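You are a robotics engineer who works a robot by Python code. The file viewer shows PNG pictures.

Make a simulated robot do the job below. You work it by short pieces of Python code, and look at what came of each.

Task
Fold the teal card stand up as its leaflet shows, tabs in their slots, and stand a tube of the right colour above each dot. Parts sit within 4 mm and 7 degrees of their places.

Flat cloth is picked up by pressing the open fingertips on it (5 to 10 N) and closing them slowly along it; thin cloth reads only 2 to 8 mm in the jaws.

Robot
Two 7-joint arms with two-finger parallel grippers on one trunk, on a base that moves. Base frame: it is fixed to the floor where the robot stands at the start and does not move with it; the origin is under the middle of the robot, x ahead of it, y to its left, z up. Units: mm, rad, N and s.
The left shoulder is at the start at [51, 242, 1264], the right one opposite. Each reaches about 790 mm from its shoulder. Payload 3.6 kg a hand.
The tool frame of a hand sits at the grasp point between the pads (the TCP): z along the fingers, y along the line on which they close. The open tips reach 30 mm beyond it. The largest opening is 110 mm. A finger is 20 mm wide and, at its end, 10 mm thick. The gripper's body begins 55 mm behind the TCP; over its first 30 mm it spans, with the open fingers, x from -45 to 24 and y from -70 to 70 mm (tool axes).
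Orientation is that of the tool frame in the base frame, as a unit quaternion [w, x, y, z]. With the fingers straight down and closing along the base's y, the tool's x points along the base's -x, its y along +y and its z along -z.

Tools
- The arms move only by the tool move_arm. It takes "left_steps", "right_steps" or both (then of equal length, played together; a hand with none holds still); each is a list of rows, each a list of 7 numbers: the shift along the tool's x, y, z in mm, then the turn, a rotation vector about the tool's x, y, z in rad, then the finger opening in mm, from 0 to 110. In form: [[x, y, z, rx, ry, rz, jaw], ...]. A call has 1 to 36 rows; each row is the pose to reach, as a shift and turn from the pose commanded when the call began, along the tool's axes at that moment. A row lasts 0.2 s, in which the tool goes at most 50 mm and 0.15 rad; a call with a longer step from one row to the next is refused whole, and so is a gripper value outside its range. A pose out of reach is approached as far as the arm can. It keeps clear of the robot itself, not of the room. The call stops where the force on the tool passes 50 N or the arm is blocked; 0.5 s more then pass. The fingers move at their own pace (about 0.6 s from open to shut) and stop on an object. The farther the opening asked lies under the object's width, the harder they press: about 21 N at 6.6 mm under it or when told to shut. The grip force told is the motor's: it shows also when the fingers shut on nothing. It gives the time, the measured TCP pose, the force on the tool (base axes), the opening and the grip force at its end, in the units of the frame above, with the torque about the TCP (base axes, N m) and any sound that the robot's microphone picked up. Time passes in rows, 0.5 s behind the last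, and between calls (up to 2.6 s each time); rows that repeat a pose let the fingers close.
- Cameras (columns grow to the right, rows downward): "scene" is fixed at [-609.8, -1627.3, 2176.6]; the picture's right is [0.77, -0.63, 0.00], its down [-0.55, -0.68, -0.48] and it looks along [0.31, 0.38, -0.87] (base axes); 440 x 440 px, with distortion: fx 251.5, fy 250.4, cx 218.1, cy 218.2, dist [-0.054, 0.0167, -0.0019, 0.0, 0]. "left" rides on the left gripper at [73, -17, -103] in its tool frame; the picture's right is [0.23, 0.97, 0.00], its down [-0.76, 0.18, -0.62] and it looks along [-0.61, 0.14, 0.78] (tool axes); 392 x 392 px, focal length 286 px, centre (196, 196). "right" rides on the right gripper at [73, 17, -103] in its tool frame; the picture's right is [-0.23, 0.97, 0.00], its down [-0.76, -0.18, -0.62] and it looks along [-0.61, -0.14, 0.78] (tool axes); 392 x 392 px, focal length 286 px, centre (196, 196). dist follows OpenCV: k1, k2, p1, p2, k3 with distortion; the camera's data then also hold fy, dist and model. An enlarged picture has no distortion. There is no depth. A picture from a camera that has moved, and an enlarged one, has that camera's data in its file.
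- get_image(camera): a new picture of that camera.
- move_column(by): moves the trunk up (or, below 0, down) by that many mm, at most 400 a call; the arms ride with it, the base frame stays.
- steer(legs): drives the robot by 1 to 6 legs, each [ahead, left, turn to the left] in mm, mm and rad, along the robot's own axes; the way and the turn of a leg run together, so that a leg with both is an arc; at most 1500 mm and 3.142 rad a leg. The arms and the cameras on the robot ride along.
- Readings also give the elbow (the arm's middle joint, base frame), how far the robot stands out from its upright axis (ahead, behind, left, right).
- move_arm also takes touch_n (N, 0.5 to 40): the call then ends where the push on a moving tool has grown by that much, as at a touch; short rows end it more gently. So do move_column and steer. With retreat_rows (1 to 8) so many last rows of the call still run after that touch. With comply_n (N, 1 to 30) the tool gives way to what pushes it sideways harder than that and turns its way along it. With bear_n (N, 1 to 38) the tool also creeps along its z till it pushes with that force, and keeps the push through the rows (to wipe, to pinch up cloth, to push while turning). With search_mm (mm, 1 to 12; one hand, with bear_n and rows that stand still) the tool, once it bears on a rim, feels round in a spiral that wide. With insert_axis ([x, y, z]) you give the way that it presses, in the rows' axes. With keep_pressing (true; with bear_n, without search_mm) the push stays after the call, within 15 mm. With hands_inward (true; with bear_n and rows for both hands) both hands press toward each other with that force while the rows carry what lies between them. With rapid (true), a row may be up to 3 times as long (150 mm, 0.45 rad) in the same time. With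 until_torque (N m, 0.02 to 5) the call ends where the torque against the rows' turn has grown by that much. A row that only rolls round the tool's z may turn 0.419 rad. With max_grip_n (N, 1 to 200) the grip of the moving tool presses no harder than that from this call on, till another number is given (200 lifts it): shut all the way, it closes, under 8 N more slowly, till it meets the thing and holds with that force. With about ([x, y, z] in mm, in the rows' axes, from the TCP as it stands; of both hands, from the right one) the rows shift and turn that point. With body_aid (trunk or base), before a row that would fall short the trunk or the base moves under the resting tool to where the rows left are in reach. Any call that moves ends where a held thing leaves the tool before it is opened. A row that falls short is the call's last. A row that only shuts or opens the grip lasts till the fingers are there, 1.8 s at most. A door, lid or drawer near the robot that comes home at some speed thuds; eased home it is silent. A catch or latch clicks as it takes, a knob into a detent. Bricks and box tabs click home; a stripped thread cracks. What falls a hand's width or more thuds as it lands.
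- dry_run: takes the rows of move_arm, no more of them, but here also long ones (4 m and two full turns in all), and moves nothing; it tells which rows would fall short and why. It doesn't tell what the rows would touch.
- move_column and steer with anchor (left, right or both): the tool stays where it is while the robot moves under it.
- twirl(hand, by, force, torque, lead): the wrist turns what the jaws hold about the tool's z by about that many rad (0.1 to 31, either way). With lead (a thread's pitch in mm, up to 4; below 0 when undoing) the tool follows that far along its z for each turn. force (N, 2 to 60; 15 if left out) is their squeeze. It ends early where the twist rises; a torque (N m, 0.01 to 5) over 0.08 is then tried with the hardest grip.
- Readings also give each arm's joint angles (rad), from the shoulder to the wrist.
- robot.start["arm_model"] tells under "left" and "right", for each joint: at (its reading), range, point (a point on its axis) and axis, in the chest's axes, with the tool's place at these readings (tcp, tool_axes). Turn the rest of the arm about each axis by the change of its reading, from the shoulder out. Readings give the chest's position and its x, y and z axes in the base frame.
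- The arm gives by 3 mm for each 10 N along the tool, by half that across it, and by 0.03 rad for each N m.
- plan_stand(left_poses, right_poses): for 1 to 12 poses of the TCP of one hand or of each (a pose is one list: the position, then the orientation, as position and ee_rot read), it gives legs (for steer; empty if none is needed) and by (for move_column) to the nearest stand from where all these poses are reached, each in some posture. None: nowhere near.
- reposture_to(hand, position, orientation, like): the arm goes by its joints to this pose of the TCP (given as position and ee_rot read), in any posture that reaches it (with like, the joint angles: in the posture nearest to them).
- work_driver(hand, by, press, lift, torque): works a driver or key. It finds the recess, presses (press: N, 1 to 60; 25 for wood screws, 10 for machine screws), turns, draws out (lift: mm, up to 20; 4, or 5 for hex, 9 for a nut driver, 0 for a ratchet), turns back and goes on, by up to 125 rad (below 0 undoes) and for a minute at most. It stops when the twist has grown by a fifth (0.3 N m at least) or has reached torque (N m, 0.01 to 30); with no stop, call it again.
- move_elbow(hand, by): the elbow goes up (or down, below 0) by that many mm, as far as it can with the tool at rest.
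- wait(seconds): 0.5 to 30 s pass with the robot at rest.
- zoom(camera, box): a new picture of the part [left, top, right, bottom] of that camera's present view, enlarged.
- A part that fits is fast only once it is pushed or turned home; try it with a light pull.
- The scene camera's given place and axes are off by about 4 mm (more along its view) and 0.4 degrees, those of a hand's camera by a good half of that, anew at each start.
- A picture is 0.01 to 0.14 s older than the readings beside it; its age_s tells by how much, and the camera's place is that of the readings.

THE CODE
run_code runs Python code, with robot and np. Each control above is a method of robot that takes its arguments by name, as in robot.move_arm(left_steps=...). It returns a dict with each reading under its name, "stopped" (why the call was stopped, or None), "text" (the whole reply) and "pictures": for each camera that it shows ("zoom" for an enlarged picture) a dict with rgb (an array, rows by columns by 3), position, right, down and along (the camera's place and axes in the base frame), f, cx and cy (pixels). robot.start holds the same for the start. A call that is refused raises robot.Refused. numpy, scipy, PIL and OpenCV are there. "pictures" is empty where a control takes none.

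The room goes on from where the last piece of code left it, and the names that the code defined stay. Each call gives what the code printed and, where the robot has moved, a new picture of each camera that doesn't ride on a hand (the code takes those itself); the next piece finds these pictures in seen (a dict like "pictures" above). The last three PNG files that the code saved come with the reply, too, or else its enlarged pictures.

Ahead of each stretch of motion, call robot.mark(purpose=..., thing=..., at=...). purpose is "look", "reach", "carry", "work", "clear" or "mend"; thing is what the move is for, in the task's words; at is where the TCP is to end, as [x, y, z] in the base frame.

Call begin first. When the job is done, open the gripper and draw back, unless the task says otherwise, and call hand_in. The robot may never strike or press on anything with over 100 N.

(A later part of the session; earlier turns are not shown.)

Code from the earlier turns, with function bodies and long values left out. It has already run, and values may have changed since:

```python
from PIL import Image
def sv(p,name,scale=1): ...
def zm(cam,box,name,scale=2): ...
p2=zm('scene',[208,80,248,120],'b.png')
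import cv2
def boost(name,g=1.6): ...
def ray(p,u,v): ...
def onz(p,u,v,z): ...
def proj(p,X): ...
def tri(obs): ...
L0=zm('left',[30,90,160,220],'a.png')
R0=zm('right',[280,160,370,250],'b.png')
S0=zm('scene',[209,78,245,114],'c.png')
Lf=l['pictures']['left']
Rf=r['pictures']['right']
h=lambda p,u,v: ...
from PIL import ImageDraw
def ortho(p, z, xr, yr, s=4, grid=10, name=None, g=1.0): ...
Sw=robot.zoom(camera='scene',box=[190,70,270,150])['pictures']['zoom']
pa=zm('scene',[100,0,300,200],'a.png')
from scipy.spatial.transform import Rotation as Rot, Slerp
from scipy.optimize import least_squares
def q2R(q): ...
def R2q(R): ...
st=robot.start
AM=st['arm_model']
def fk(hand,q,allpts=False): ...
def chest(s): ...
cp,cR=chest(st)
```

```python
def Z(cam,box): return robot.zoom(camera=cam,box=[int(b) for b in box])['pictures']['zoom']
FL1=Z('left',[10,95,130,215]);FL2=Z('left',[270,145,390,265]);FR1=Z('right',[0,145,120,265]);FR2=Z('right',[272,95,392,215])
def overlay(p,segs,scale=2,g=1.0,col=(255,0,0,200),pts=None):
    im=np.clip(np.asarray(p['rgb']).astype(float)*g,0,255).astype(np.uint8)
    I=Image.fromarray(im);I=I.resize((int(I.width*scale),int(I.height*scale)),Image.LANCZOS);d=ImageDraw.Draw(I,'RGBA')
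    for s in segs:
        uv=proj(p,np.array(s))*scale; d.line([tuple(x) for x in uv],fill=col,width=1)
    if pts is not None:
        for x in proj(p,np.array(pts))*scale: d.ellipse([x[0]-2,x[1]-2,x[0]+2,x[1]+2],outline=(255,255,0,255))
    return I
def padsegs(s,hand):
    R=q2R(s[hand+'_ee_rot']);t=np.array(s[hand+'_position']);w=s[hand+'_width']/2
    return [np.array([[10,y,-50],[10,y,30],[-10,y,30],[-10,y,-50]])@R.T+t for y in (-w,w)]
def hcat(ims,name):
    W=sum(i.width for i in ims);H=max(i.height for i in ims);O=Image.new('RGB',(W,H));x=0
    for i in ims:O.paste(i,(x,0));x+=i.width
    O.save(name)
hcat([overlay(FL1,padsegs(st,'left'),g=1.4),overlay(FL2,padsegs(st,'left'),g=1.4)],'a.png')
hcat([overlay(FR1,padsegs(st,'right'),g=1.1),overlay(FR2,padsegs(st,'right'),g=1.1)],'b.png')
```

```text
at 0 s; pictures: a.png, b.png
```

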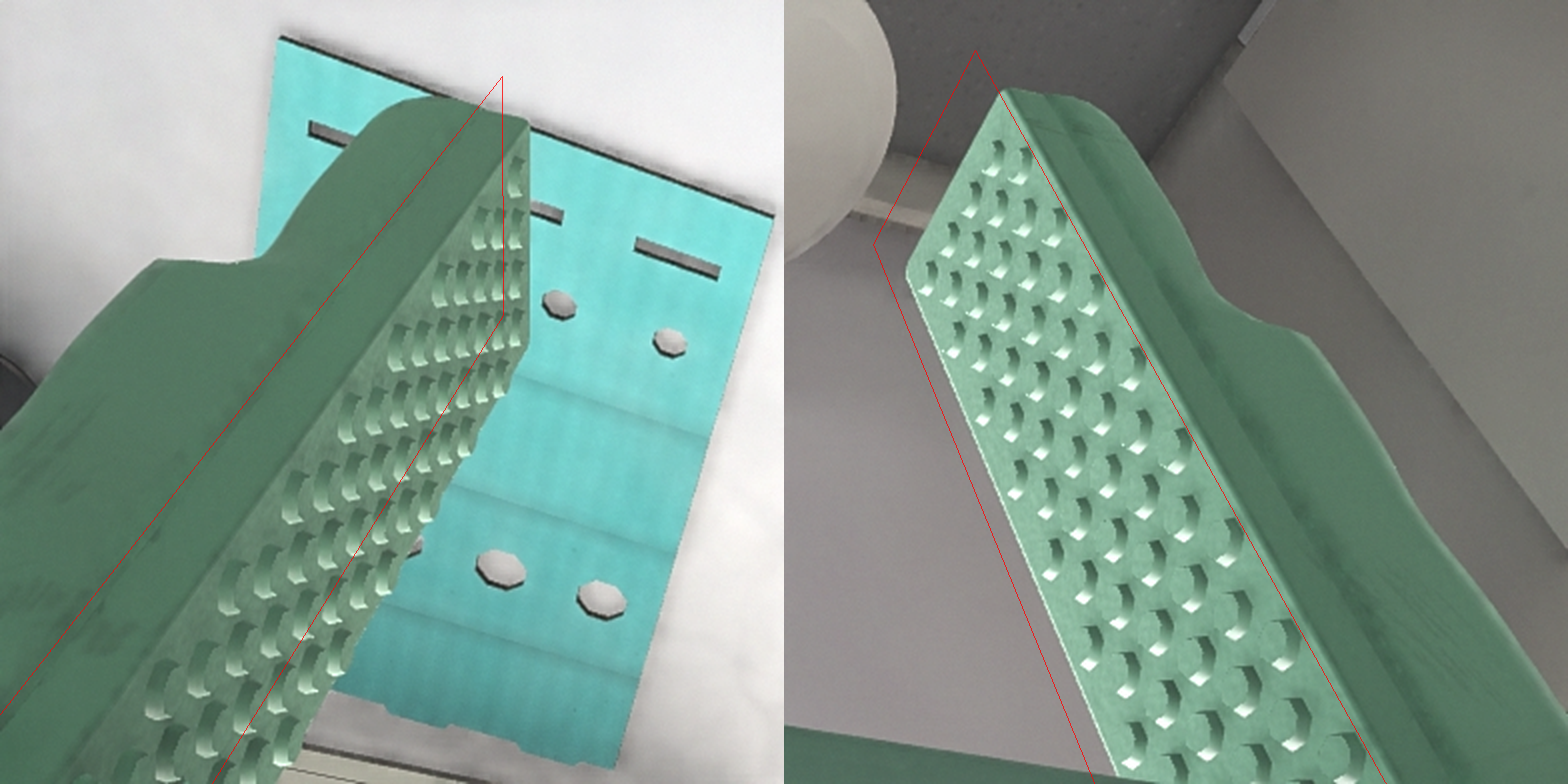

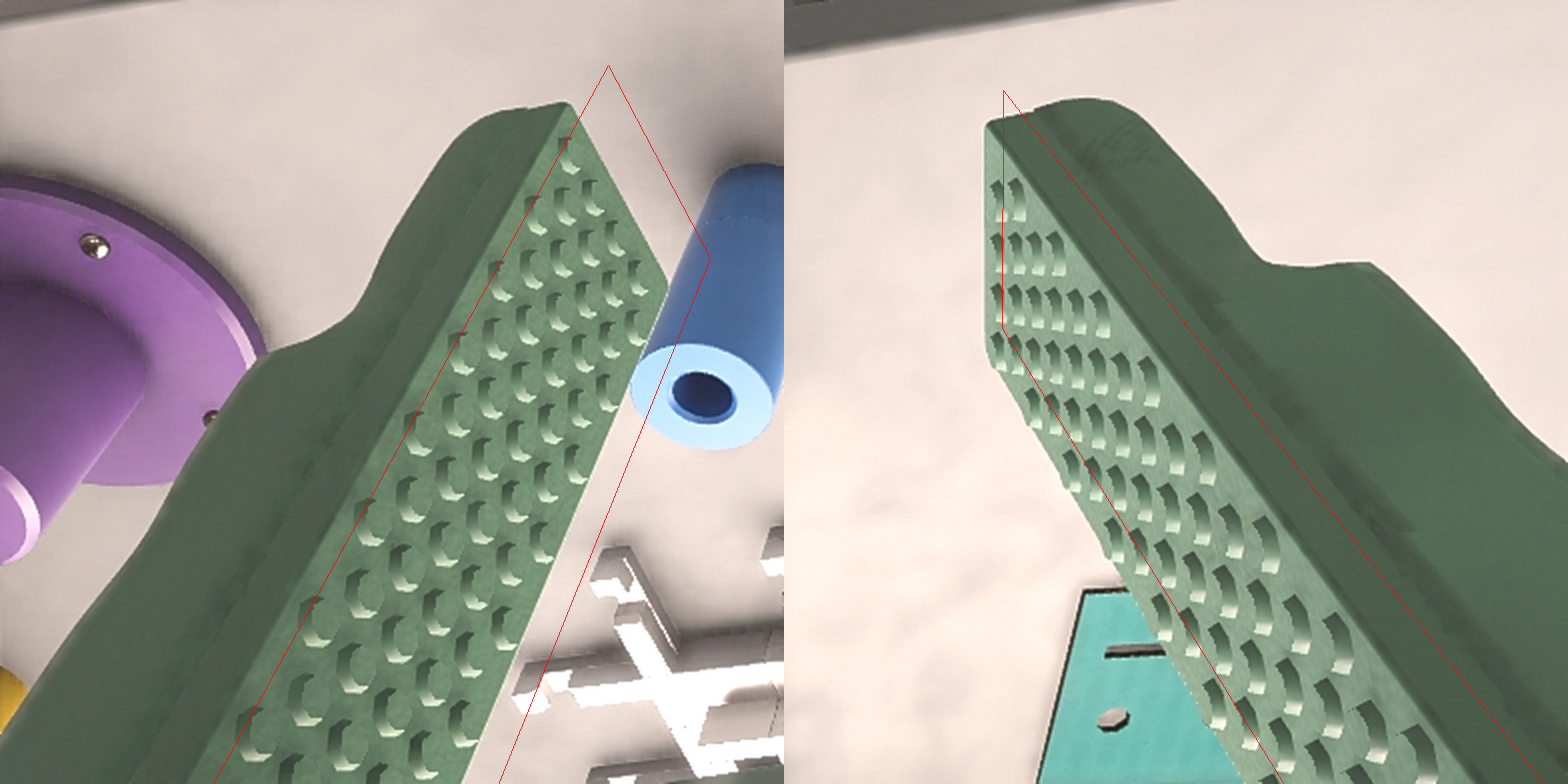

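```python
def Rz(a): return Rot.from_rotvec([0,0,a]).as_matrix()
DOWN=np.array([[-1,0,0],[0,1,0],[0,0,-1.]])
ZT=844.5
G=dict(u1=71.3,l1=42.6,l2=51.1,l3=39.4,zh=845.8)
def foldpose(O,yaw,t1,t2,t3,opt=-1,s=20,depth=24,G=G):
    # O: middle of the card's front edge (x,y); angles in deg
    a1,a2,a3=np.radians([t1,t1+t2,t1+t2+t3])
    u=G['u1']+G['l1']*np.cos(a1)+G['l2']*np.cos(a2)+s*np.cos(a3)
    z=G['zh']+G['l1']*np.sin(a1)+G['l2']*np.sin(a2)+s*np.sin(a3)
    w=60.7-depth+30
    P=Rz(yaw)@np.array([u,w,0])+np.array([O[0],O[1],z])
    X=opt*np.array([np.cos(a3),0,np.sin(a3)]);Zt=np.array([0,-1.,0]);Y=np.cross(Zt,X)
    return P,Rz(yaw)@np.stack([X,Y,Zt],1)
def ik(hand,P,R,cp,cR,q0,wq=0.5):
    rg=np.array(AM[hand]['range']);Pc=cR.T@(P-cp);Rc=cR.T@R
    def f(q):
        T,RR=fk(hand,q);return np.r_[T-Pc,200*Rot.from_matrix(RR@Rc.T).as_rotvec(),wq*(q-q0)]
    s=least_squares(f,np.clip(q0,rg[:,0]+1e-3,rg[:,1]-1e-3),bounds=(rg[:,0],rg[:,1]))
    return s.x,np.linalg.norm(s.fun[:6])
np.set_printoptions(precision=2,suppress=True,linewidth=160)
yawT=np.radians(-3.3)
angs=[(0,0,0),(0,0,45),(0,0,90),(0,45,90),(0,90,90),(45,90,90),(90,90,90)]
for O in [(470,-68),(540,-72)]:
  for opt in (-1,1):
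    lp=[list(foldpose(O,yawT,*a,opt=opt)[0])+R2q(foldpose(O,yawT,*a,opt=opt)[1]) for a in angs]
    rp=[[560,-165,877]+R2q(Rz(-0.16)@DOWN),[O[0],O[1],877]+R2q(Rz(yawT)@DOWN),[625,-412,990]+R2q(DOWN),[590,-120,990]+R2q(Rz(1.4)@DOWN)]
    r_=robot.plan_stand(left_poses=[[float(x) for x in p] for p in lp],right_poses=[[float(x) for x in p] for p in rp]);print(O,opt,r_['text'] if r_ else None)
```

```text
(470, -68) -1 legs: [[75.0, 0.0, 0.0]]
by: -300.0
(470, -68) 1 legs: [[75.0, 0.0, 0.0]]
by: -300.0
(540, -72) -1 legs: [[225.0, 150.0, 0.0], [0.0, 0.0, -0.262]]
by: -200.0
(540, -72) 1 legs: [[225.0, 150.0, 0.0], [0.0, 0.0, -0.262]]
by: -200.0
at 0 s; pictures: scene
```

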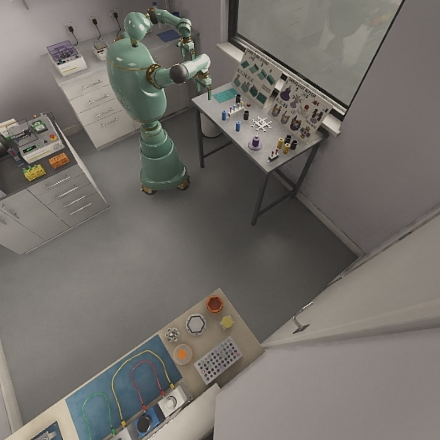

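```python
def interp(P0,R0,P1,R1,n):
    rv=Rot.from_matrix(R0.T@R1).as_rotvec()
    return [(P0+(P1-P0)*t,R0@Rot.from_rotvec(rv*t).as_matrix()) for t in np.linspace(0,1,n+1)[1:]]
for d,O in [((90,0,-200),(480,-68)),((100,-30,-250),(500,-68))]:
  cp2=cp+np.array(d)
  for opt in (-1,1):
    q=np.array(st['left_joint angles']);P0=np.array(st['left_position'])+d;R0_=q2R(st['left_ee_rot'])
    print('d',d,'opt',opt)
    for a in angs:
        P1,R1=foldpose(O,yawT,*a,opt=opt)
        for P,R in interp(P0,R0_,P1,R1,12 if a==(0,0,0) else 3): q,e=ik('left',P,R,cp2,cR,q)
        P0,R0_=P1,R1
        print(a,q,round(e,1),cR@fk('left',q,True)[2][3]+cp2)
```

```text
d (90, 0, -200) opt -1
(0, 0, 0) [ 0.85  0.24 -0.67  1.24 -1.57  1.14 -3.  ] 58.6 [370.09 300.66 858.92]
(0, 0, 45) [ 1.09  0.52 -1.23  1.62 -1.57  0.39 -3.  ] 107.6 [385.83 373.11 918.96]
(0, 0, 90) [ 1.52  0.28 -2.11  0.96 -2.21 -1.27 -1.84] 0.0 [ 442.3   306.   1008.62]
(0, 45, 90) [ 1.56  0.43 -2.    1.24 -2.38 -1.06 -2.68] 0.0 [ 432.88  348.42 1024.63]
(0, 90, 90) [ 1.37  0.5  -1.62  1.28 -2.86 -1.14 -3.  ] 40.3 [416.04 366.39 980.29]
(45, 90, 90) [ 1.28 -0.12 -0.73  0.03 -2.86 -2.7  -3.  ] 126.7 [434.53 187.54 971.74]
(90, 90, 90) [ 0.69  0.04 -0.2   1.11 -2.86 -2.86 -3.  ] 167.1 [342.29 249.45 824.62]
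d (90, 0, -200) opt 1
(0, 0, 0) [ 1.14  0.18 -1.15  0.68 -0.87  1.41 -0.63] 0.0 [417.26 274.33 920.8 ]
(0, 0, 45) [ 1.1   0.23 -1.06  0.81 -0.96  1.36 -1.31] 0.0 [411.48 288.19 913.61]
(0, 0, 90) [ 1.04  0.27 -0.97  0.96 -1.05  1.31 -1.99] 0.0 [399.96 302.45 898.94]
(0, 45, 90) [ 0.95  0.35 -0.87  1.24 -1.15  1.2  -2.56] 0.0 [382.21 328.77 884.19]
(0, 90, 90) [ 0.71  0.32 -0.59  1.57 -1.57  1.22 -3.  ] 16.3 [335.7  324.54 833.  ]
(45, 90, 90) [ 0.98  0.69 -1.19  2.01 -1.57  0.39 -3.  ] 65.4 [348.66 421.29 912.12]
(90, 90, 90) [ 1.47  0.66 -1.97  1.77 -2.44 -0.72 -2.27] 0.0 [ 396.85  413.29 1005.01]
d (100, -30, -250) opt -1
(0, 0, 0) [ 0.91  0.27 -0.6   1.25 -1.57  1.25 -3.  ] 50.4 [389.93 282.06 824.25]
(0, 0, 45) [ 1.09  0.56 -1.08  1.66 -1.57  0.53 -3.  ] 106.9 [391.92 357.1  875.74]
(0, 0, 90) [ 1.61  0.38 -2.06  1.03 -2.29 -1.27 -1.74] 0.0 [448.67 305.06 986.34]
(0, 45, 90) [ 1.63  0.52 -1.94  1.29 -2.46 -1.09 -2.53] 0.0 [434.46 344.39 997.28]
(0, 90, 90) [ 1.46  0.62 -1.62  1.42 -2.86 -1.06 -3.  ] 24.3 [415.94 370.37 959.57]
(45, 90, 90) [ 1.25  0.29 -1.08  0.83 -2.86 -2.1  -3.  ] 126.8 [437.   278.51 905.67]
(90, 90, 90) [ 0.76  0.07 -0.16  1.15 -2.86 -2.86 -3.  ] 149.9 [368.44 231.06 789.85]
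d (100, -30, -250) opt 1
(0, 0, 0) [ 1.35 -0.05 -1.23  0.03 -1.    1.97 -0.93] 18.4 [449.44 171.18 930.71]
(0, 0, 45) [ 1.37 -0.05 -1.17  0.03 -1.08  2.   -1.72] 25.4 [451.51 171.43 938.38]
(0, 0, 90) [ 1.38 -0.05 -1.07  0.03 -1.21  2.06 -2.53] 36.4 [452.32 171.99 941.37]
(0, 45, 90) [ 0.99  0.38 -0.75  1.29 -1.25  1.29 -2.44] 0.0 [396.63 310.38 846.49]
(0, 90, 90) [ 0.77  0.33 -0.5   1.57 -1.57  1.35 -3.  ] 7.0 [359.81 301.63 798.48]
(45, 90, 90) [ 0.93  0.71 -0.95  2.05 -1.57  0.6  -3.  ] 65.2 [349.7  399.41 859.84]
(90, 90, 90) [ 1.69  0.73 -2.1   1.83 -2.34 -0.8  -2.2 ] 0.0 [ 400.38  402.06 1007.88]
at 0 s; pictures: none, as the robot has not moved
```

```python
for n,(u,v,z) in dict(w1=(398,795,50),w1b=(375,825,50),w2=(225,840,50),w2b=(190,810,50),leg=(455,744,0),legb=(445,741,0),skirt=(386,760,150),belly=(298,440,1050),bin=(490,614,0)).items(): print(n,onz(pa,u/2,v/2,z))
# tubes: scene zoom p2 and right camera
R1=Z('right',[180,140,260,260]);sv(R1,'a.png',2)
print(R1['rgb'].shape)
print('purple',tri([h(p2,500,589),h(Rf,432,444)]))
print('blue',tri([h(p2,581,550),h(Rf,438,477)]))
print('bluecyl',tri([h(p2,354,686),h(Rf,422,370)]))
for n,(u,v) in dict(purple=(500,589),blue=(581,550),grey=(659,511),yellow=(738,474)).items(): print(n,onz(p2,u/2,v/2,935))
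```

```text
w1 [ 197.62 -164.36   50.  ]
w1b [  99.43 -202.98   50.  ]
w2 [-209.48   -7.72   50.  ]
w2b [-228.53  125.05   50.  ]
leg [432.06 -89.48   0.  ]
legb [417.88 -64.67   0.  ]
skirt [ 199.96 -128.72  150.  ]
belly [ 125.06 -151.64 1050.  ]
bin [801.13 225.14   0.  ]
(392, 392, 3)
purple (array([ 515.14, -406.35,  934.06]), [1.9277077236889852, 1.927707723689112])
blue (array([ 551.88, -408.36,  934.05]), [1.4105345522308774, 1.4105345522313706])
bluecyl (array([ 452.09, -401.36,  922.55]), [1.8395263853406547, 1.8395263853408321])
purple [ 516.89 -405.91  935.  ]
blue [ 552.91 -408.18  935.  ]
grey [ 588.49 -409.79  935.  ]
yellow [ 623.99 -412.47  935.  ]
at 0 s; pictures: a.png
```

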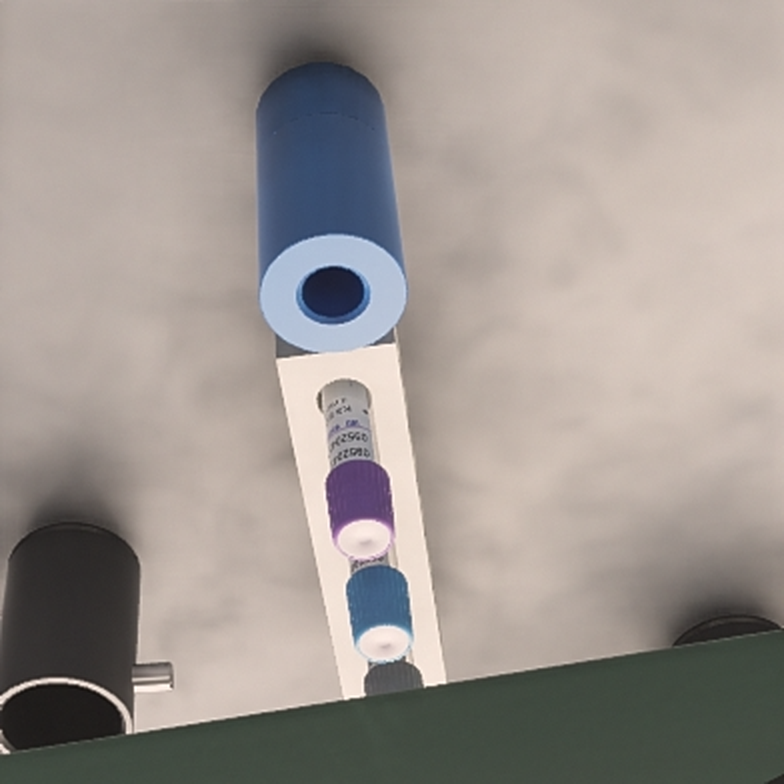

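```python
VIEWS={}
def cam_meta(p,s,hand):
    p=dict(p);p['hand']=hand;p['T']=np.array(s[hand+'_position']);p['R']=q2R(s[hand+'_ee_rot']);p['w']=s[hand+'_width'];return p
for n,p,hd in (('L0',L0,'left'),('R0',R0,'right'),('Lf',Lf,'left'),('Rf',Rf,'right'),('R1',R1,'right'),('FL1',FL1,'left'),('FL2',FL2,'left'),('FR1',FR1,'right'),('FR2',FR2,'right')): VIEWS[n]=cam_meta(p,st,hd)
robot.mark(purpose='reach',thing='teal card stand',at=[520,-27,1188])
S=robot.steer(legs=[[110,0,0]]);print(S['text'])
def look(hand,name=None,box=None):
    p=robot.get_image(camera=hand)['pictures'][hand] if box is None else Z(hand,box)
    if hand!='scene': p=cam_meta(p,S,hand)
    if name: VIEWS[name]=p
    return p
a=look('left','L2f');b=look('right','R2f');hcat([overlay(a,[]),overlay(b,[])],'a.png')
```

```text
clock: 1.9
left_position: [518.1, -25.3, 1188.6]
left_ee_rot: [0.0, -0.002, 1.0, 0.0]
left_ft_force: [0.5, -0.4, -0.4]
left_wrist_torque: [0.02, 0.01, 0.0]
left_width: 109.9
left_grasp_force: 0.0
left_joint angles: [2.012, 0.138, -1.63, 1.585, -1.826, 1.894, -2.311]
left_elbow: [451.1, 255.6, 1371.9]
right_position: [389.8, -382.9, 1151.6]
right_ee_rot: [0.0, -0.002, 1.0, 0.0]
right_ft_force: [-0.2, 0.5, 0.4]
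right_wrist_torque: [-0.04, -0.03, -0.01]
right_width: 110.0
right_grasp_force: 0.0
right_joint angles: [0.368, 2.117, -0.26, 2.37, -1.576, 1.482, -2.991]
right_elbow: [143.5, -512.4, 1421.0]
trunk travel left (down, up): [-379.0, 384.0]
robot x, y, heading: [107.4, -2.5, 0.005]
stands out: [470.0, 286.0, 312.0, 591.0]
chest position: [138.5, -0.0, 1266.2]
chest axes: [[0.9963, 0.0017, -0.0855], [-0.0017, 1.0, 0.0002], [0.0855, -0.0001, 0.9963]]
at 2 s; pictures: scene, a.png
```

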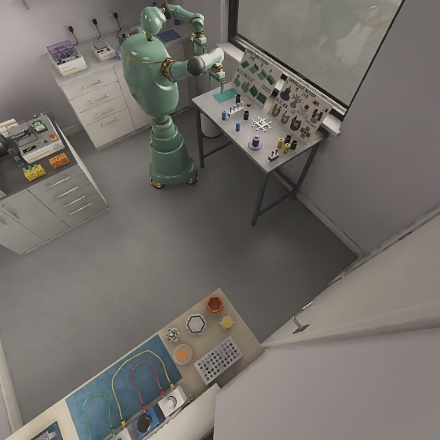

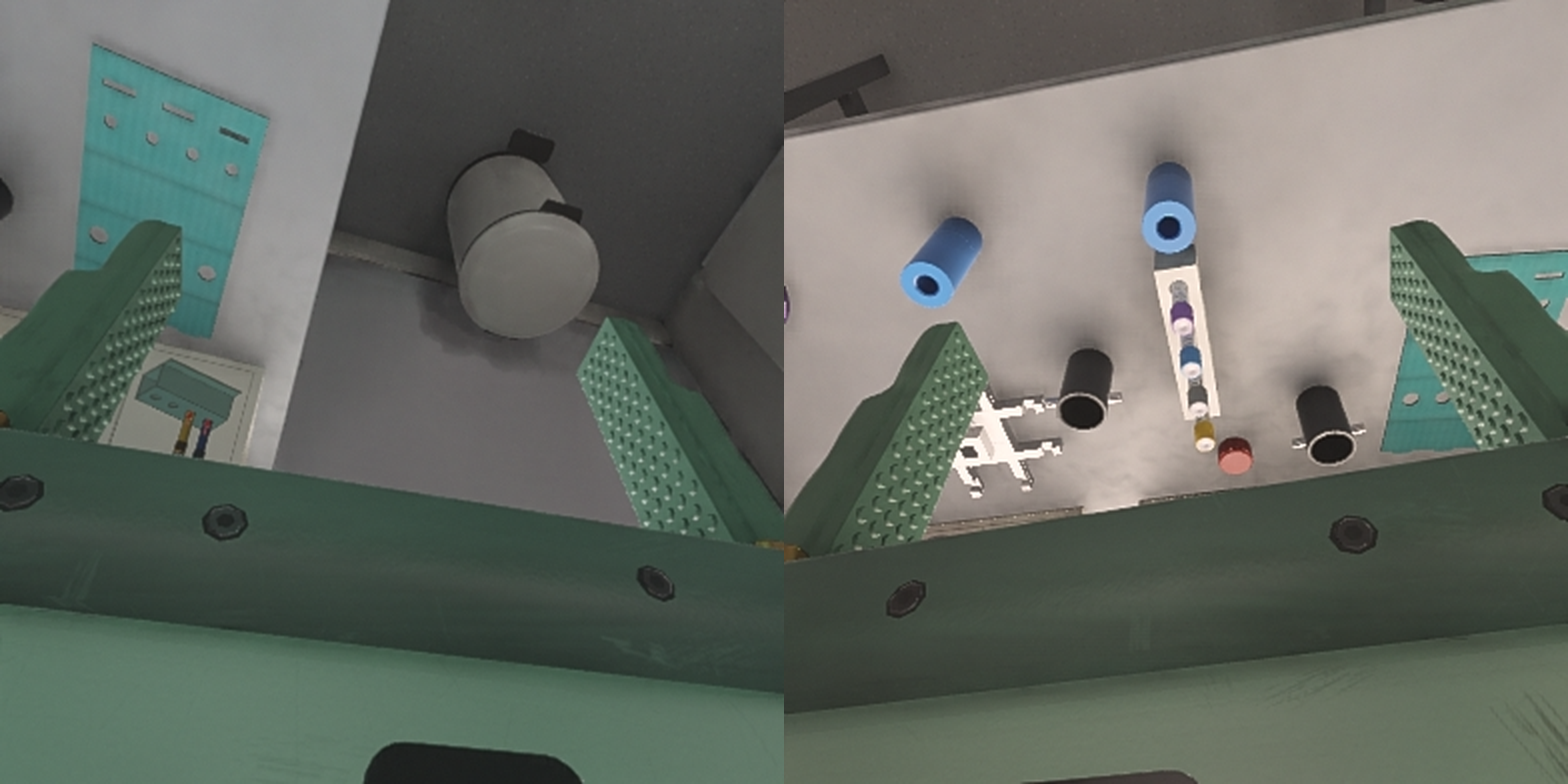

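```python
a=look('left','L2a',[38,15,140,117]);b=look('left','L2b',[30,85,130,185]);hcat([overlay(a,[]),overlay(b,[])],'a.png')
a=look('right','R2a',[150,125,260,235]);b=look('right','R2b',[282,120,392,230]);hcat([overlay(a,[]),overlay(b,[])],'b.png')
a=look('left','L2c',[55,165,135,245]);b=look('left','L2d',[30,15,190,175])
hcat([overlay(a,[],g=1.5).rotate(180),ortho(b,847,(535,785),(-270,-90),s=4,grid=20)],'c.png')
```

```text
at 2 s; pictures: a.png, b.png, c.png
```

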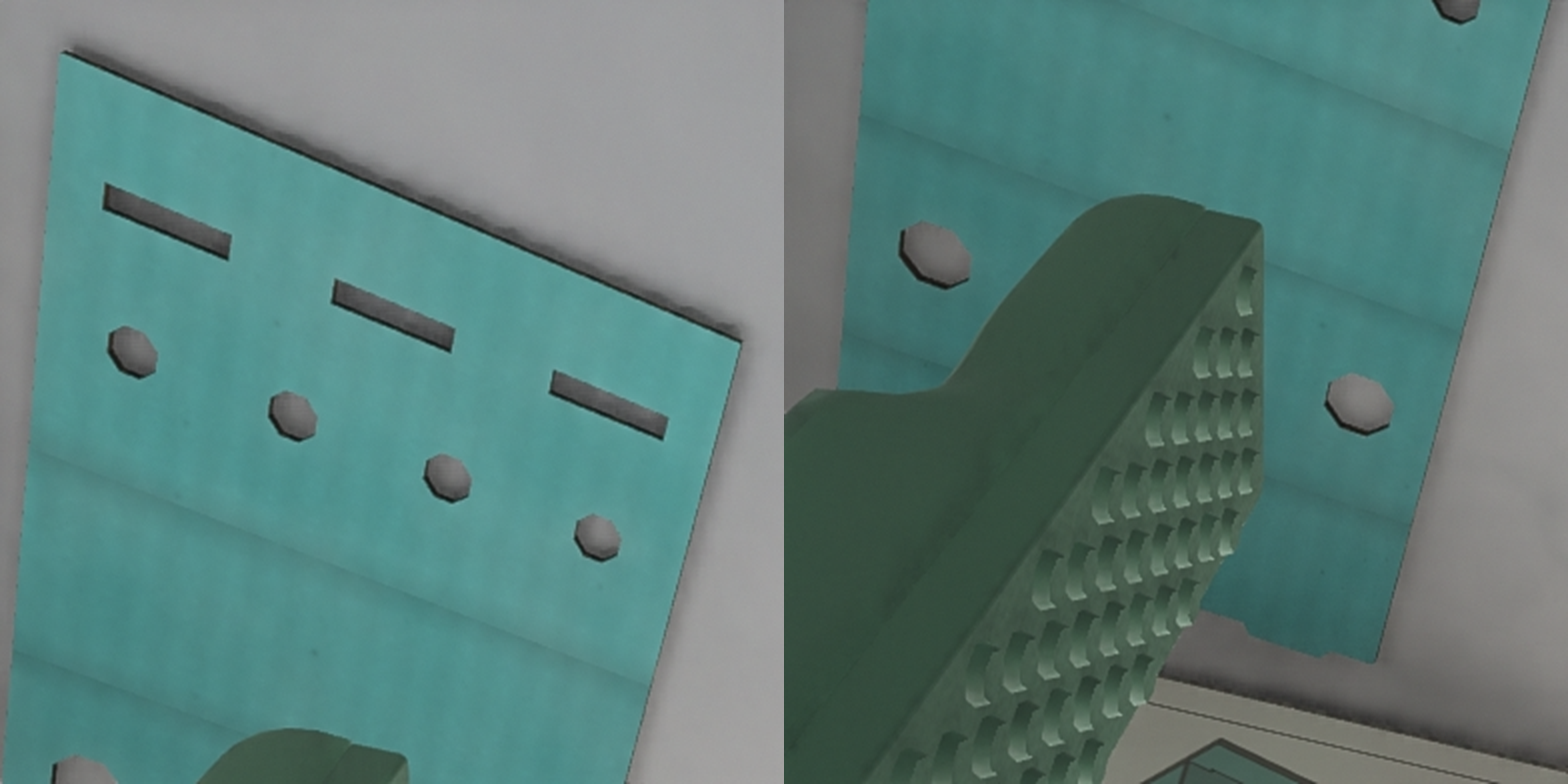

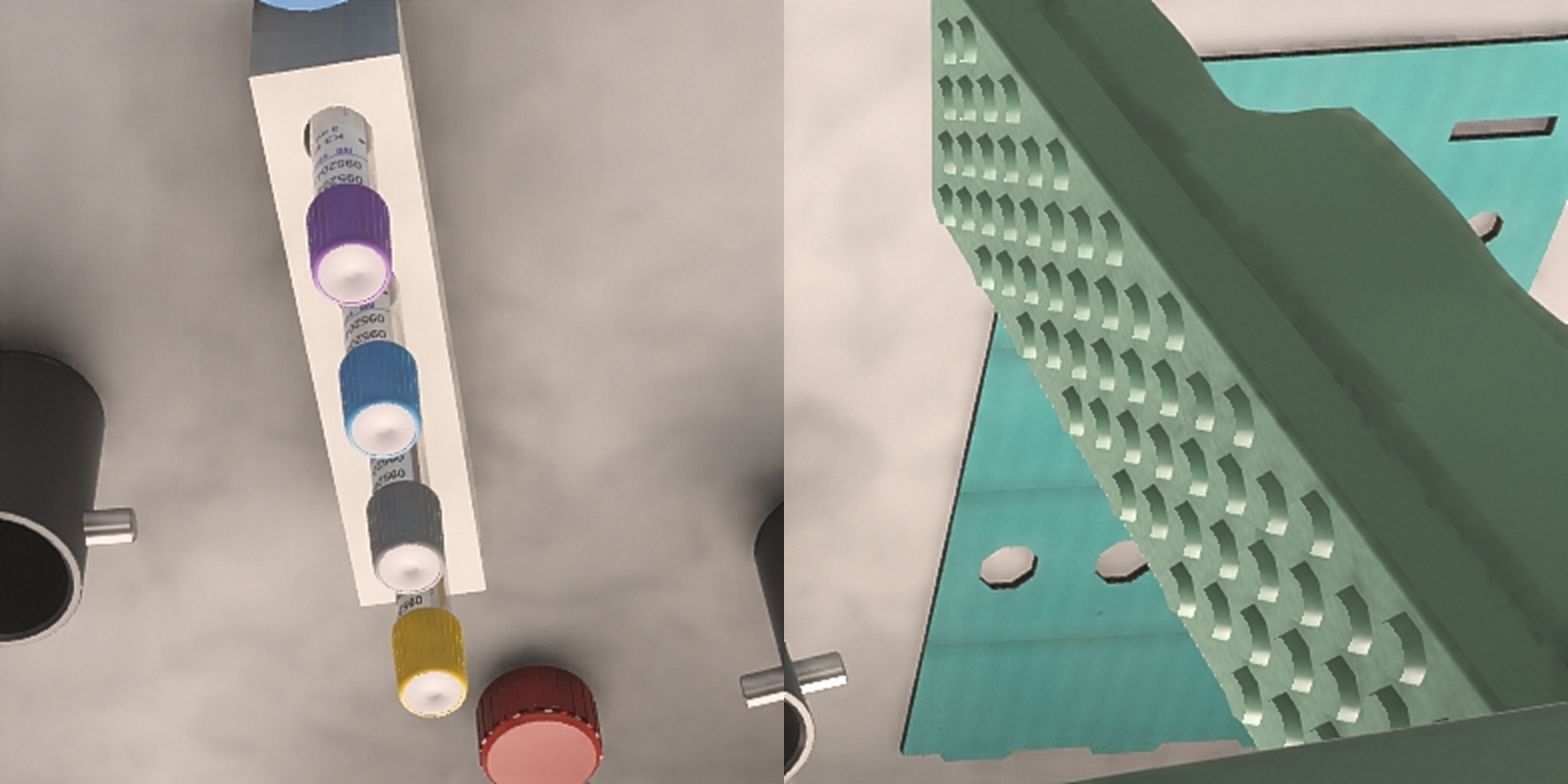

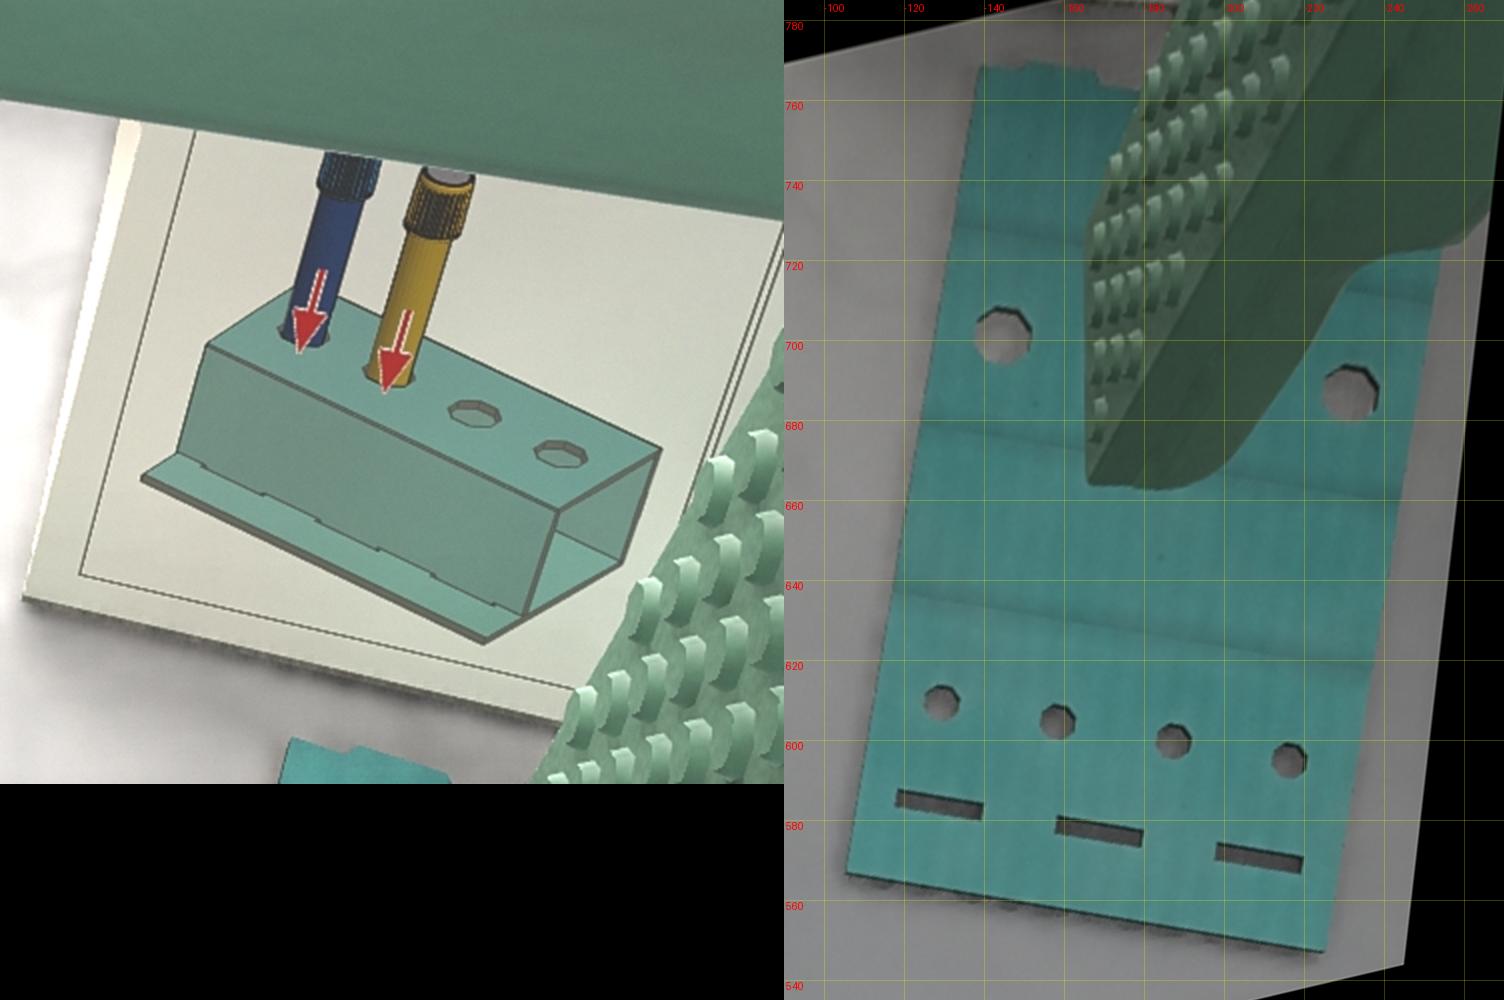

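```python
cp,cR=chest(S);OT=np.array([490.,-68.])
for dz in (-200,-230):
    cp2=cp+[0,0,dz];q=np.array([1.14,0.25,-1.15,0.8,-0.87,1.41,2.5])
    P0,R0_=foldpose(OT,yawT,0,0,0,depth=-50);P0=P0+[-5,0,55]
    q,e=ik('left',P0,R0_,cp2,cR,q);print(P0,q,e);qpre=q
    for a in angs:
        P1,R1_=foldpose(OT,yawT,*a)
        for P,R in interp(P0,R0_,P1,R1_,3): q,e=ik('left',P,R,cp2,cR,q)
        P0,R0_=P1,R1_
        print(a,q,round(e,1),cR@fk('left',q,True)[2][3]+cp2)
    q=np.array(S['right_joint angles']);P0=np.array(S['right_position'])+[0,0,dz];R0_=DOWN
    for P1,yw in [((550,-165,930),-0.16),((560,-165,877),-0.16),((492,-68,877),-0.06),((520,-170,877),-0.06),((550,-408,1010),-0.06),((550,-408,945),-0.06),((622,-412,1010),-0.06),((570,-125,1010),1.2),((570,-125,940),1.2)]:
        P1=np.array(P1,float);R1_=Rz(yw)@DOWN
        for P,R in interp(P0,R0_,P1,R1_,6): q,e=ik('right',P,R,cp2,cR,q)
        P0,R0_=P1,R1_
        print(P1,yw,q,round(e,1),cR@fk('right',q,True)[2][3]+cp2)
```

```text
[677.79  61.82 900.8 ] [ 1.16  0.45 -1.13  0.99 -0.84  1.39  2.66] 0.0012084246830777342
(0, 0, 0) [ 1.12  0.22 -1.15  0.76 -0.86  1.37  2.54] 0.0 [430.15 285.06 916.39]
(0, 0, 45) [ 1.08  0.25 -1.06  0.88 -0.95  1.32  1.86] 0.0 [424.12 296.23 909.27]
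(0, 0, 90) [ 1.01  0.29 -0.97  1.01 -1.05  1.28  1.18] 0.0 [412.39 308.38 894.97]
(0, 45, 90) [ 0.94  0.36 -0.87  1.29 -1.15  1.18  0.61] 0.0 [394.77 332.69 881.23]
(0, 90, 90) [ 0.8   0.42 -0.79  1.52 -1.25  1.11 -0.04] 0.0 [365.92 350.47 857.39]
(45, 90, 90) [ 0.68  0.46 -0.73  1.72 -1.34  1.06 -0.71] 0.0 [336.36 364.35 838.39]
(90, 90, 90) [ 0.54  0.47 -0.7   1.79 -1.4   1.06 -1.53] 0.0 [304.17 367.31 817.81]
[ 550. -165.  930.] -0.16 [-0.87  2.57  0.95  1.87 -1.55  1.44 -2.33] 0.0 [ 392.65 -391.05 1209.33]
[ 560. -165.  877.] -0.16 [-1.03  2.57  0.98  1.85 -1.66  1.38 -2.28] 0.0 [ 412.12 -390.72 1171.96]
[492. -68. 877.] -0.06 [-1.15  2.57  1.22  2.11 -1.82  1.4  -2.01] 35.0 [ 423.11 -387.96 1146.06]
[ 520. -170.  877.] -0.06 [-1.12  2.44  1.13  2.02 -1.84  1.52 -2.29] 0.0 [ 401.34 -422.47 1144.5 ]
[ 550. -408. 1010.] -0.06 [-0.33  2.21  0.41  1.8  -1.57  1.58 -3.  ] 30.1 [ 260.88 -485.51 1232.41]
[ 550. -408.  945.] -0.06 [-0.46  2.18  0.39  1.81 -1.57  1.45 -3.  ] 14.6 [ 278.18 -491.45 1210.78]
[ 622. -412. 1010.] -0.06 [-0.56  2.3   0.57  1.56 -1.57  1.53 -3.  ] 45.3 [ 310.85 -463.48 1224.84]
[ 570. -125. 1010.] 1.2 [-0.72  2.57  1.03  2.12 -1.73  1.23 -3.  ] 98.8 [ 367.05 -390.11 1245.1 ]
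[ 570. -125.  940.] 1.2 [-0.86  2.57  0.98  2.12 -1.83  1.17 -3.  ] 81.0 [ 390.26 -390.74 1213.44]
[677.79  61.82 900.8 ] [ 1.2   0.48 -1.12  1.06 -0.83  1.35  2.75] 0.0015949978057262155
(0, 0, 0) [ 1.14  0.27 -1.15  0.88 -0.85  1.3   2.65] 0.0 [431.73 299.95 894.61]
(0, 0, 45) [ 1.11  0.29 -1.04  0.97 -0.96  1.27  1.96] 0.0 [426.18 307.34 887.29]
(0, 0, 90) [ 1.04  0.32 -0.95  1.09 -1.06  1.24  1.27] 0.0 [415.24 316.81 872.97]
(0, 45, 90) [ 0.97  0.38 -0.86  1.34 -1.16  1.16  0.7 ] 0.0 [399.98 337.56 860.76]
(0, 90, 90) [ 0.84  0.43 -0.78  1.57 -1.26  1.09  0.05] 0.0 [373.18 354.32 837.09]
(45, 90, 90) [ 0.73  0.47 -0.72  1.77 -1.36  1.04 -0.61] 0.0 [345.81 367.76 818.13]
(90, 90, 90) [ 0.59  0.49 -0.69  1.86 -1.41  1.04 -1.42] 0.0 [314.07 371.8  796.34]
[ 550. -165.  930.] -0.16 [-0.81  2.57  0.97  1.85 -1.51  1.51 -2.39] 0.0 [ 384.   -390.81 1192.73]
[ 560. -165.  877.] -0.16 [-0.96  2.57  0.98  1.84 -1.61  1.43 -2.33] 0.0 [ 403.98 -390.67 1159.55]
[492. -68. 877.] -0.06 [-1.15  2.57  1.32  2.09 -1.81  1.52 -2.07] 30.3 [ 422.67 -387.28 1118.66]
[ 520. -170.  877.] -0.06 [-1.11  2.42  1.22  2.02 -1.85  1.64 -2.35] 0.0 [ 396.71 -426.91 1118.21]
[ 550. -408. 1010.] -0.06 [-0.28  2.22  0.43  1.79 -1.57  1.64 -3.  ] 38.1 [ 253.91 -482.21 1211.07]
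[ 550. -408.  945.] -0.06 [-0.39  2.19  0.4   1.81 -1.57  1.51 -3.  ] 21.4 [ 269.83 -488.93 1191.31]
[ 622. -412. 1010.] -0.06 [-0.51  2.31  0.57  1.56 -1.57  1.58 -3.  ] 52.7 [ 303.67 -460.67 1205.07]
[ 570. -125. 1010.] 1.2 [-0.67  2.57  1.06  2.1  -1.69  1.26 -3.  ] 107.6 [ 357.64 -389.78 1225.71]
[ 570. -125.  940.] 1.2 [-0.79  2.57  1.    2.12 -1.78  1.19 -3.  ] 88.2 [ 380.26 -390.5  1198.21]
at 2 s; pictures: none, as the robot has not moved
```

```python
rng=np.random.default_rng(0);dz=-210;cp2=cp+[0,0,dz]
path=[((550,-165,930),-0.16),((560,-165,877),-0.16),((492,-68,877),-0.06),((520,-170,877),-0.06),((550,-408,1010),-0.06),((550,-408,945),-0.06),((622,-412,1010),-0.06),((570,-125,1010),1.3),((570,-125,940),1.3)]
for q0 in ([1.7,0.6,-1.5,1.8,-1.6,1.7,-2.8],[1.7,0.6,-1.5,1.8,-1.6,1.7,2.8],[1.7,0.6,-1.5,1.8,2.0,-1.7,0.5],[1.7,0.6,-1.5,1.8,-2.6,-1.7,0.5],[1.2,1.0,-1.0,1.8,2.0,-1.7,0.5],[1.2,1.0,-1.0,1.8,-1.6,1.7,-2.5]):
    q=np.array(q0);P0=np.array(path[0][0],float);R0_=Rz(path[0][1])@DOWN;print('seed',q0)
    for P1,yw in path:
        P1=np.array(P1,float);R1_=Rz(yw)@DOWN
        for P,R in interp(P0,R0_,P1,R1_,6): q,e=ik('right',P,R,cp2,cR,q)
        P0,R0_=P1,R1_
        print(P1,yw,q,round(e,1),cR@fk('right',q,True)[2][3]+cp2)
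```

```text
seed [1.7, 0.6, -1.5, 1.8, -1.6, 1.7, -2.8]
[ 550. -165.  930.] -0.16 [ 1.92  0.69 -1.7   1.87 -1.96  1.88 -2.42] 0.0 [ 409.04 -417.9  1119.64]
[ 560. -165.  877.] -0.16 [ 1.81  0.68 -1.73  1.85 -2.02  1.78 -2.38] 0.0 [ 416.49 -415.31 1091.1 ]
[492. -68. 877.] -0.06 [ 1.78  0.46 -1.67  1.99 -2.04  1.79 -2.12] 0.0 [ 449.01 -353.48 1088.64]
[ 520. -170.  877.] -0.06 [ 1.83  0.75 -1.73  2.02 -2.03  1.78 -2.38] 0.0 [ 403.02 -433.68 1091.8 ]
[ 550. -408. 1010.] -0.06 [ 2.74  1.01 -2.57  1.79 -1.7   1.72 -3.  ] 33.7 [ 263.23 -497.82 1201.28]
[ 550. -408.  945.] -0.06 [ 2.6   1.06 -2.57  1.81 -1.72  1.61 -3.  ] 18.1 [ 275.73 -505.53 1175.92]
[ 622. -412. 1010.] -0.06 [ 2.59  0.84 -2.57  1.56 -1.58  1.55 -3.  ] 47.7 [ 308.53 -463.11 1217.58]
[ 570. -125. 1010.] 1.3 [ 2.65  0.37 -2.36  2.13 -1.57  0.95 -3.  ] 107.9 [ 339.66 -334.78 1292.69]
[ 570. -125.  940.] 1.3 [ 2.56  0.28 -2.48  2.12 -1.57  0.79 -3.  ] 84.8 [ 365.68 -310.17 1279.45]
seed [1.7, 0.6, -1.5, 1.8, -1.6, 1.7, 2.8]
[ 550. -165.  930.] -0.16 [ 1.43  0.59 -1.03  1.72 -2.86  2.85  3.  ] 39.9 [ 428.94 -392.78 1009.43]
[ 560. -165.  877.] -0.16 [ 1.29  0.57 -0.99  1.67 -2.86  2.71  3.  ] 48.6 [ 422.41 -388.48  972.12]
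[492. -68. 877.] -0.06 [ 1.34  0.36 -1.09  1.72 -2.86  2.85  3.  ] 79.9 [ 448.99 -325.63  973.42]
[ 520. -170.  877.] -0.06 [ 1.22  0.65 -0.93  1.89 -2.86  2.75  3.  ] 43.9 [ 404.45 -410.05  958.94]
[ 550. -408. 1010.] -0.06 [ 1.65  1.13 -1.09  1.65 -2.77  2.8   2.49] 0.0 [ 314.75 -512.67 1067.51]
[ 550. -408.  945.] -0.06 [ 1.32  1.15 -0.88  1.73 -2.71  2.6   2.66] 0.0 [ 305.54 -516.33 1023.86]
[ 622. -412. 1010.] -0.06 [ 1.72  0.93 -1.17  1.29 -2.82  2.7   2.4 ] 0.0 [ 366.42 -474.48 1079.05]
[ 570. -125. 1010.] 1.3 [ 1.72  0.48 -1.19  1.64 -2.55  2.61  1.97] 0.0 [ 446.99 -359.91 1083.65]
[ 570. -125.  940.] 1.3 [ 1.53  0.5  -1.16  1.73 -2.62  2.5   2.05] 0.0 [ 444.71 -366.24 1030.21]
seed [1.7, 0.6, -1.5, 1.8, 2.0, -1.7, 0.5]
[ 550. -165.  930.] -0.16 [ 2.09  0.66 -1.92  1.87  2.39 -1.69  1.8 ] 0.0 [ 401.23 -410.61 1157.65]
[ 560. -165.  877.] -0.16 [ 1.97  0.65 -1.94  1.85  2.25 -1.6   1.77] 0.0 [ 413.91 -407.75 1127.04]
[492. -68. 877.] -0.06 [ 2.    0.42 -1.91  1.99  2.23 -1.52  1.99] 0.0 [ 441.09 -342.32 1144.59]
[ 520. -170.  877.] -0.06 [ 2.    0.72 -1.94  2.02  2.22 -1.6   1.77] 0.0 [ 400.25 -426.33 1128.87]
[ 550. -408. 1010.] -0.06 [ 2.3   1.15 -1.96  1.65  2.62 -2.19  1.32] 0.0 [ 287.7 -514.3 1138.5]
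[ 550. -408.  945.] -0.06 [ 2.16  1.2  -1.95  1.73  2.42 -2.    1.23] 0.0 [ 284.98 -522.42 1111.4 ]
[ 622. -412. 1010.] -0.06 [ 2.17  0.93 -1.92  1.29  2.58 -2.14  1.12] 0.0 [ 344.16 -475.66 1148.61]
[ 570. -125. 1010.] 1.3 [ 2.02  0.52 -1.6   1.64  2.61 -2.09  0.55] 0.0 [ 425.11 -371.72 1155.05]
[ 570. -125.  940.] 1.3 [ 1.86  0.55 -1.6   1.73  2.41 -1.98  0.53] 0.0 [ 433.83 -379.9  1110.71]
seed [1.7, 0.6, -1.5, 1.8, -2.6, -1.7, 0.5]
[ 550. -165.  930.] -0.16 [ 2.33  0.18 -2.57  1.28 -2.86 -1.84  1.2 ] 105.6 [ 416.33 -280.69 1228.23]
[ 560. -165.  877.] -0.16 [ 2.13  0.16 -2.57  1.11 -2.86 -1.86  1.14] 118.6 [ 445.46 -273.64 1176.07]
[492. -68. 877.] -0.06 [ 2.91 -0.4  -2.57  2.14 -2.86 -0.52  0.74] 69.7 [ 267.66 -104.81 1314.69]
[ 520. -170.  877.] -0.06 [ 2.97 -0.4  -2.57  2.45 -2.86 -0.02  0.48] 150.4 [ 253.9  -104.84 1320.07]
[ 550. -408. 1010.] -0.06 [ 2.74  1.01 -2.57  1.79 -1.7   1.72 -3.  ] 33.7 [ 263.23 -497.82 1201.28]
[ 550. -408.  945.] -0.06 [ 2.6   1.06 -2.57  1.81 -1.72  1.61 -3.  ] 18.1 [ 275.73 -505.53 1175.92]
[ 622. -412. 1010.] -0.06 [ 2.59  0.84 -2.57  1.56 -1.58  1.55 -3.  ] 47.7 [ 308.53 -463.11 1217.58]
[ 570. -125. 1010.] 1.3 [ 2.65  0.37 -2.36  2.13 -1.57  0.95 -3.  ] 107.9 [ 339.66 -334.78 1292.69]
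[ 570. -125.  940.] 1.3 [ 2.56  0.28 -2.48  2.12 -1.57  0.79 -3.  ] 84.8 [ 365.68 -310.17 1279.45]
seed [1.2, 1.0, -1.0, 1.8, 2.0, -1.7, 0.5]
[ 550. -165.  930.] -0.16 [ 1.85  0.7  -1.61  1.87  2.38 -1.96  1.98] 0.0 [ 411.77 -418.99 1104.2 ]
[ 560. -165.  877.] -0.16 [ 1.72  0.69 -1.61  1.85  2.22 -1.89  1.92] 0.0 [ 417.41 -417.04 1070.22]
[492. -68. 877.] -0.06 [ 1.76  0.46 -1.64  1.99  2.22 -1.83  2.16] 0.0 [ 449.48 -354.04 1082.08]
[ 520. -170.  877.] -0.06 [ 1.73  0.76 -1.61  2.02  2.22 -1.89  1.92] 0.0 [ 404.   -435.33 1070.62]
[ 550. -408. 1010.] -0.06 [ 2.02  1.17 -1.58  1.65  2.66 -2.41  1.49] 0.0 [ 298.22 -516.91 1107.14]
[ 550. -408.  945.] -0.06 [ 1.83  1.22 -1.54  1.73  2.43 -2.19  1.36] 0.0 [ 290.75 -524.4  1079.11]
[ 622. -412. 1010.] -0.06 [ 1.95  0.96 -1.55  1.29  2.56 -2.37  1.3 ] 0.0 [ 353.73 -479.17 1113.96]
[ 570. -125. 1010.] 1.3 [ 1.82  0.5  -1.33  1.64  2.65 -2.4   0.8 ] 0.0 [ 440.47 -367.07 1107.78]
[ 570. -125.  940.] 1.3 [ 1.62  0.53 -1.28  1.73  2.45 -2.33  0.77] 0.0 [ 442.61 -373.26 1052.41]
seed [1.2, 1.0, -1.0, 1.8, -1.6, 1.7, -2.5]
[ 550. -165.  930.] -0.16 [ 1.76  0.7  -1.49  1.87 -2.16  2.08 -2.5 ] 0.0 [ 415.17 -418.63 1083.65]
[ 560. -165.  877.] -0.16 [ 1.65  0.69 -1.52  1.85 -2.21  1.98 -2.47] 0.0 [ 417.93 -416.94 1053.97]
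[492. -68. 877.] -0.06 [ 1.62  0.46 -1.49  1.99 -2.25  2.02 -2.22] 0.0 [ 450.73 -353.79 1046.16]
[ 520. -170.  877.] -0.06 [ 1.64  0.76 -1.51  2.02 -2.21  1.98 -2.47] 0.0 [ 404.61 -435.18 1053.25]
[ 550. -408. 1010.] -0.06 [ 2.74  1.01 -2.57  1.79 -1.7   1.72 -3.  ] 33.7 [ 263.23 -497.82 1201.28]
[ 550. -408.  945.] -0.06 [ 2.6   1.06 -2.57  1.81 -1.72  1.61 -3.  ] 18.1 [ 275.73 -505.53 1175.92]
[ 622. -412. 1010.] -0.06 [ 2.59  0.84 -2.57  1.56 -1.58  1.55 -3.  ] 47.7 [ 308.53 -463.11 1217.58]
[ 570. -125. 1010.] 1.3 [ 2.65  0.37 -2.36  2.13 -1.57  0.95 -3.  ] 107.9 [ 339.66 -334.78 1292.69]
[ 570. -125.  940.] 1.3 [ 2.56  0.28 -2.48  2.12 -1.57  0.79 -3.  ] 84.8 [ 365.68 -310.17 1279.45]
at 2 s; pictures: none, as the robot has not moved
```

```python
fl=lambda a:[float(x) for x in a]
def brief(S,hands=('left','right')):
    print('t',S['clock'],'stopped',S['stopped'])
    for hd in hands:
        print(hd,S[hd+'_position'],S[hd+'_ee_rot'],'F',S[hd+'_ft_force'],'M',S[hd+'_wrist_torque'],'w',S[hd+'_width'],'g',S[hd+'_grasp_force'],'q',S[hd+'_joint angles'])
    for k in S:
        if k not in st and k!='text': print(k,S[k])
P0,R0_=foldpose(OT,yawT,0,0,0,depth=-50);P0=P0+[-5,0,55+210]
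robot.mark(purpose='reach',thing='teal card stand',at=fl(P0))
S=robot.reposture_to(hand='left',position=fl(P0),orientation=fl(R2q(R0_)),like=[1.17,0.46,-1.13,1.0,-0.84,1.38,2.69]);brief(S)
P1=[548,-162,1140];R1_=Rz(-0.16)@DOWN
robot.mark(purpose='reach',thing='teal card stand',at=fl(P1))
try:
    S=robot.reposture_to(hand='right',position=fl(P1),orientation=fl(R2q(R1_)),like=[2.05,0.66,-1.87,1.87,2.39,-1.72,1.8]);brief(S)
except robot.Refused as e: print('refused',e)
pa=zm('scene',[120,0,280,160],'a.png')
```

```text
t 7.4 stopped None
left [676.9, 61.9, 1109.7] [0.021, -0.021, -0.707, 0.707] F [-0.1, 0.1, -0.8] M [0.03, 0.03, 0.02] w 109.9 g 0.1 q [1.178, 0.466, -1.143, 1.016, -0.822, 1.372, 2.683]
right [390.2, -382.6, 1151.5] [0.0, -0.002, 1.0, 0.0] F [0.0, -0.3, 0.6] M [0.0, 0.01, 0.02] w 110.0 g 0.1 q [0.368, 2.117, -0.26, 2.37, -1.576, 1.482, -2.991]
t 12.5 stopped None
left [677.9, 62.2, 1110.5] [0.02, -0.022, -0.707, 0.707] F [-0.8, 1.2, 0.1] M [-0.02, 0.0, 0.0] w 109.9 g 0.0 q [1.18, 0.468, -1.143, 1.018, -0.822, 1.372, 2.683]
right [548.9, -160.8, 1139.8] [-0.002, 0.078, 0.997, 0.002] F [-0.4, 0.2, -0.6] M [-0.03, -0.03, 0.04] w 110.0 g 0.0 q [2.068, 0.663, -1.883, 1.878, 2.391, -1.714, 1.824]
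2.62 times; it has an f, cx and cy of its own
at 13 s; pictures: scene, a.png
```

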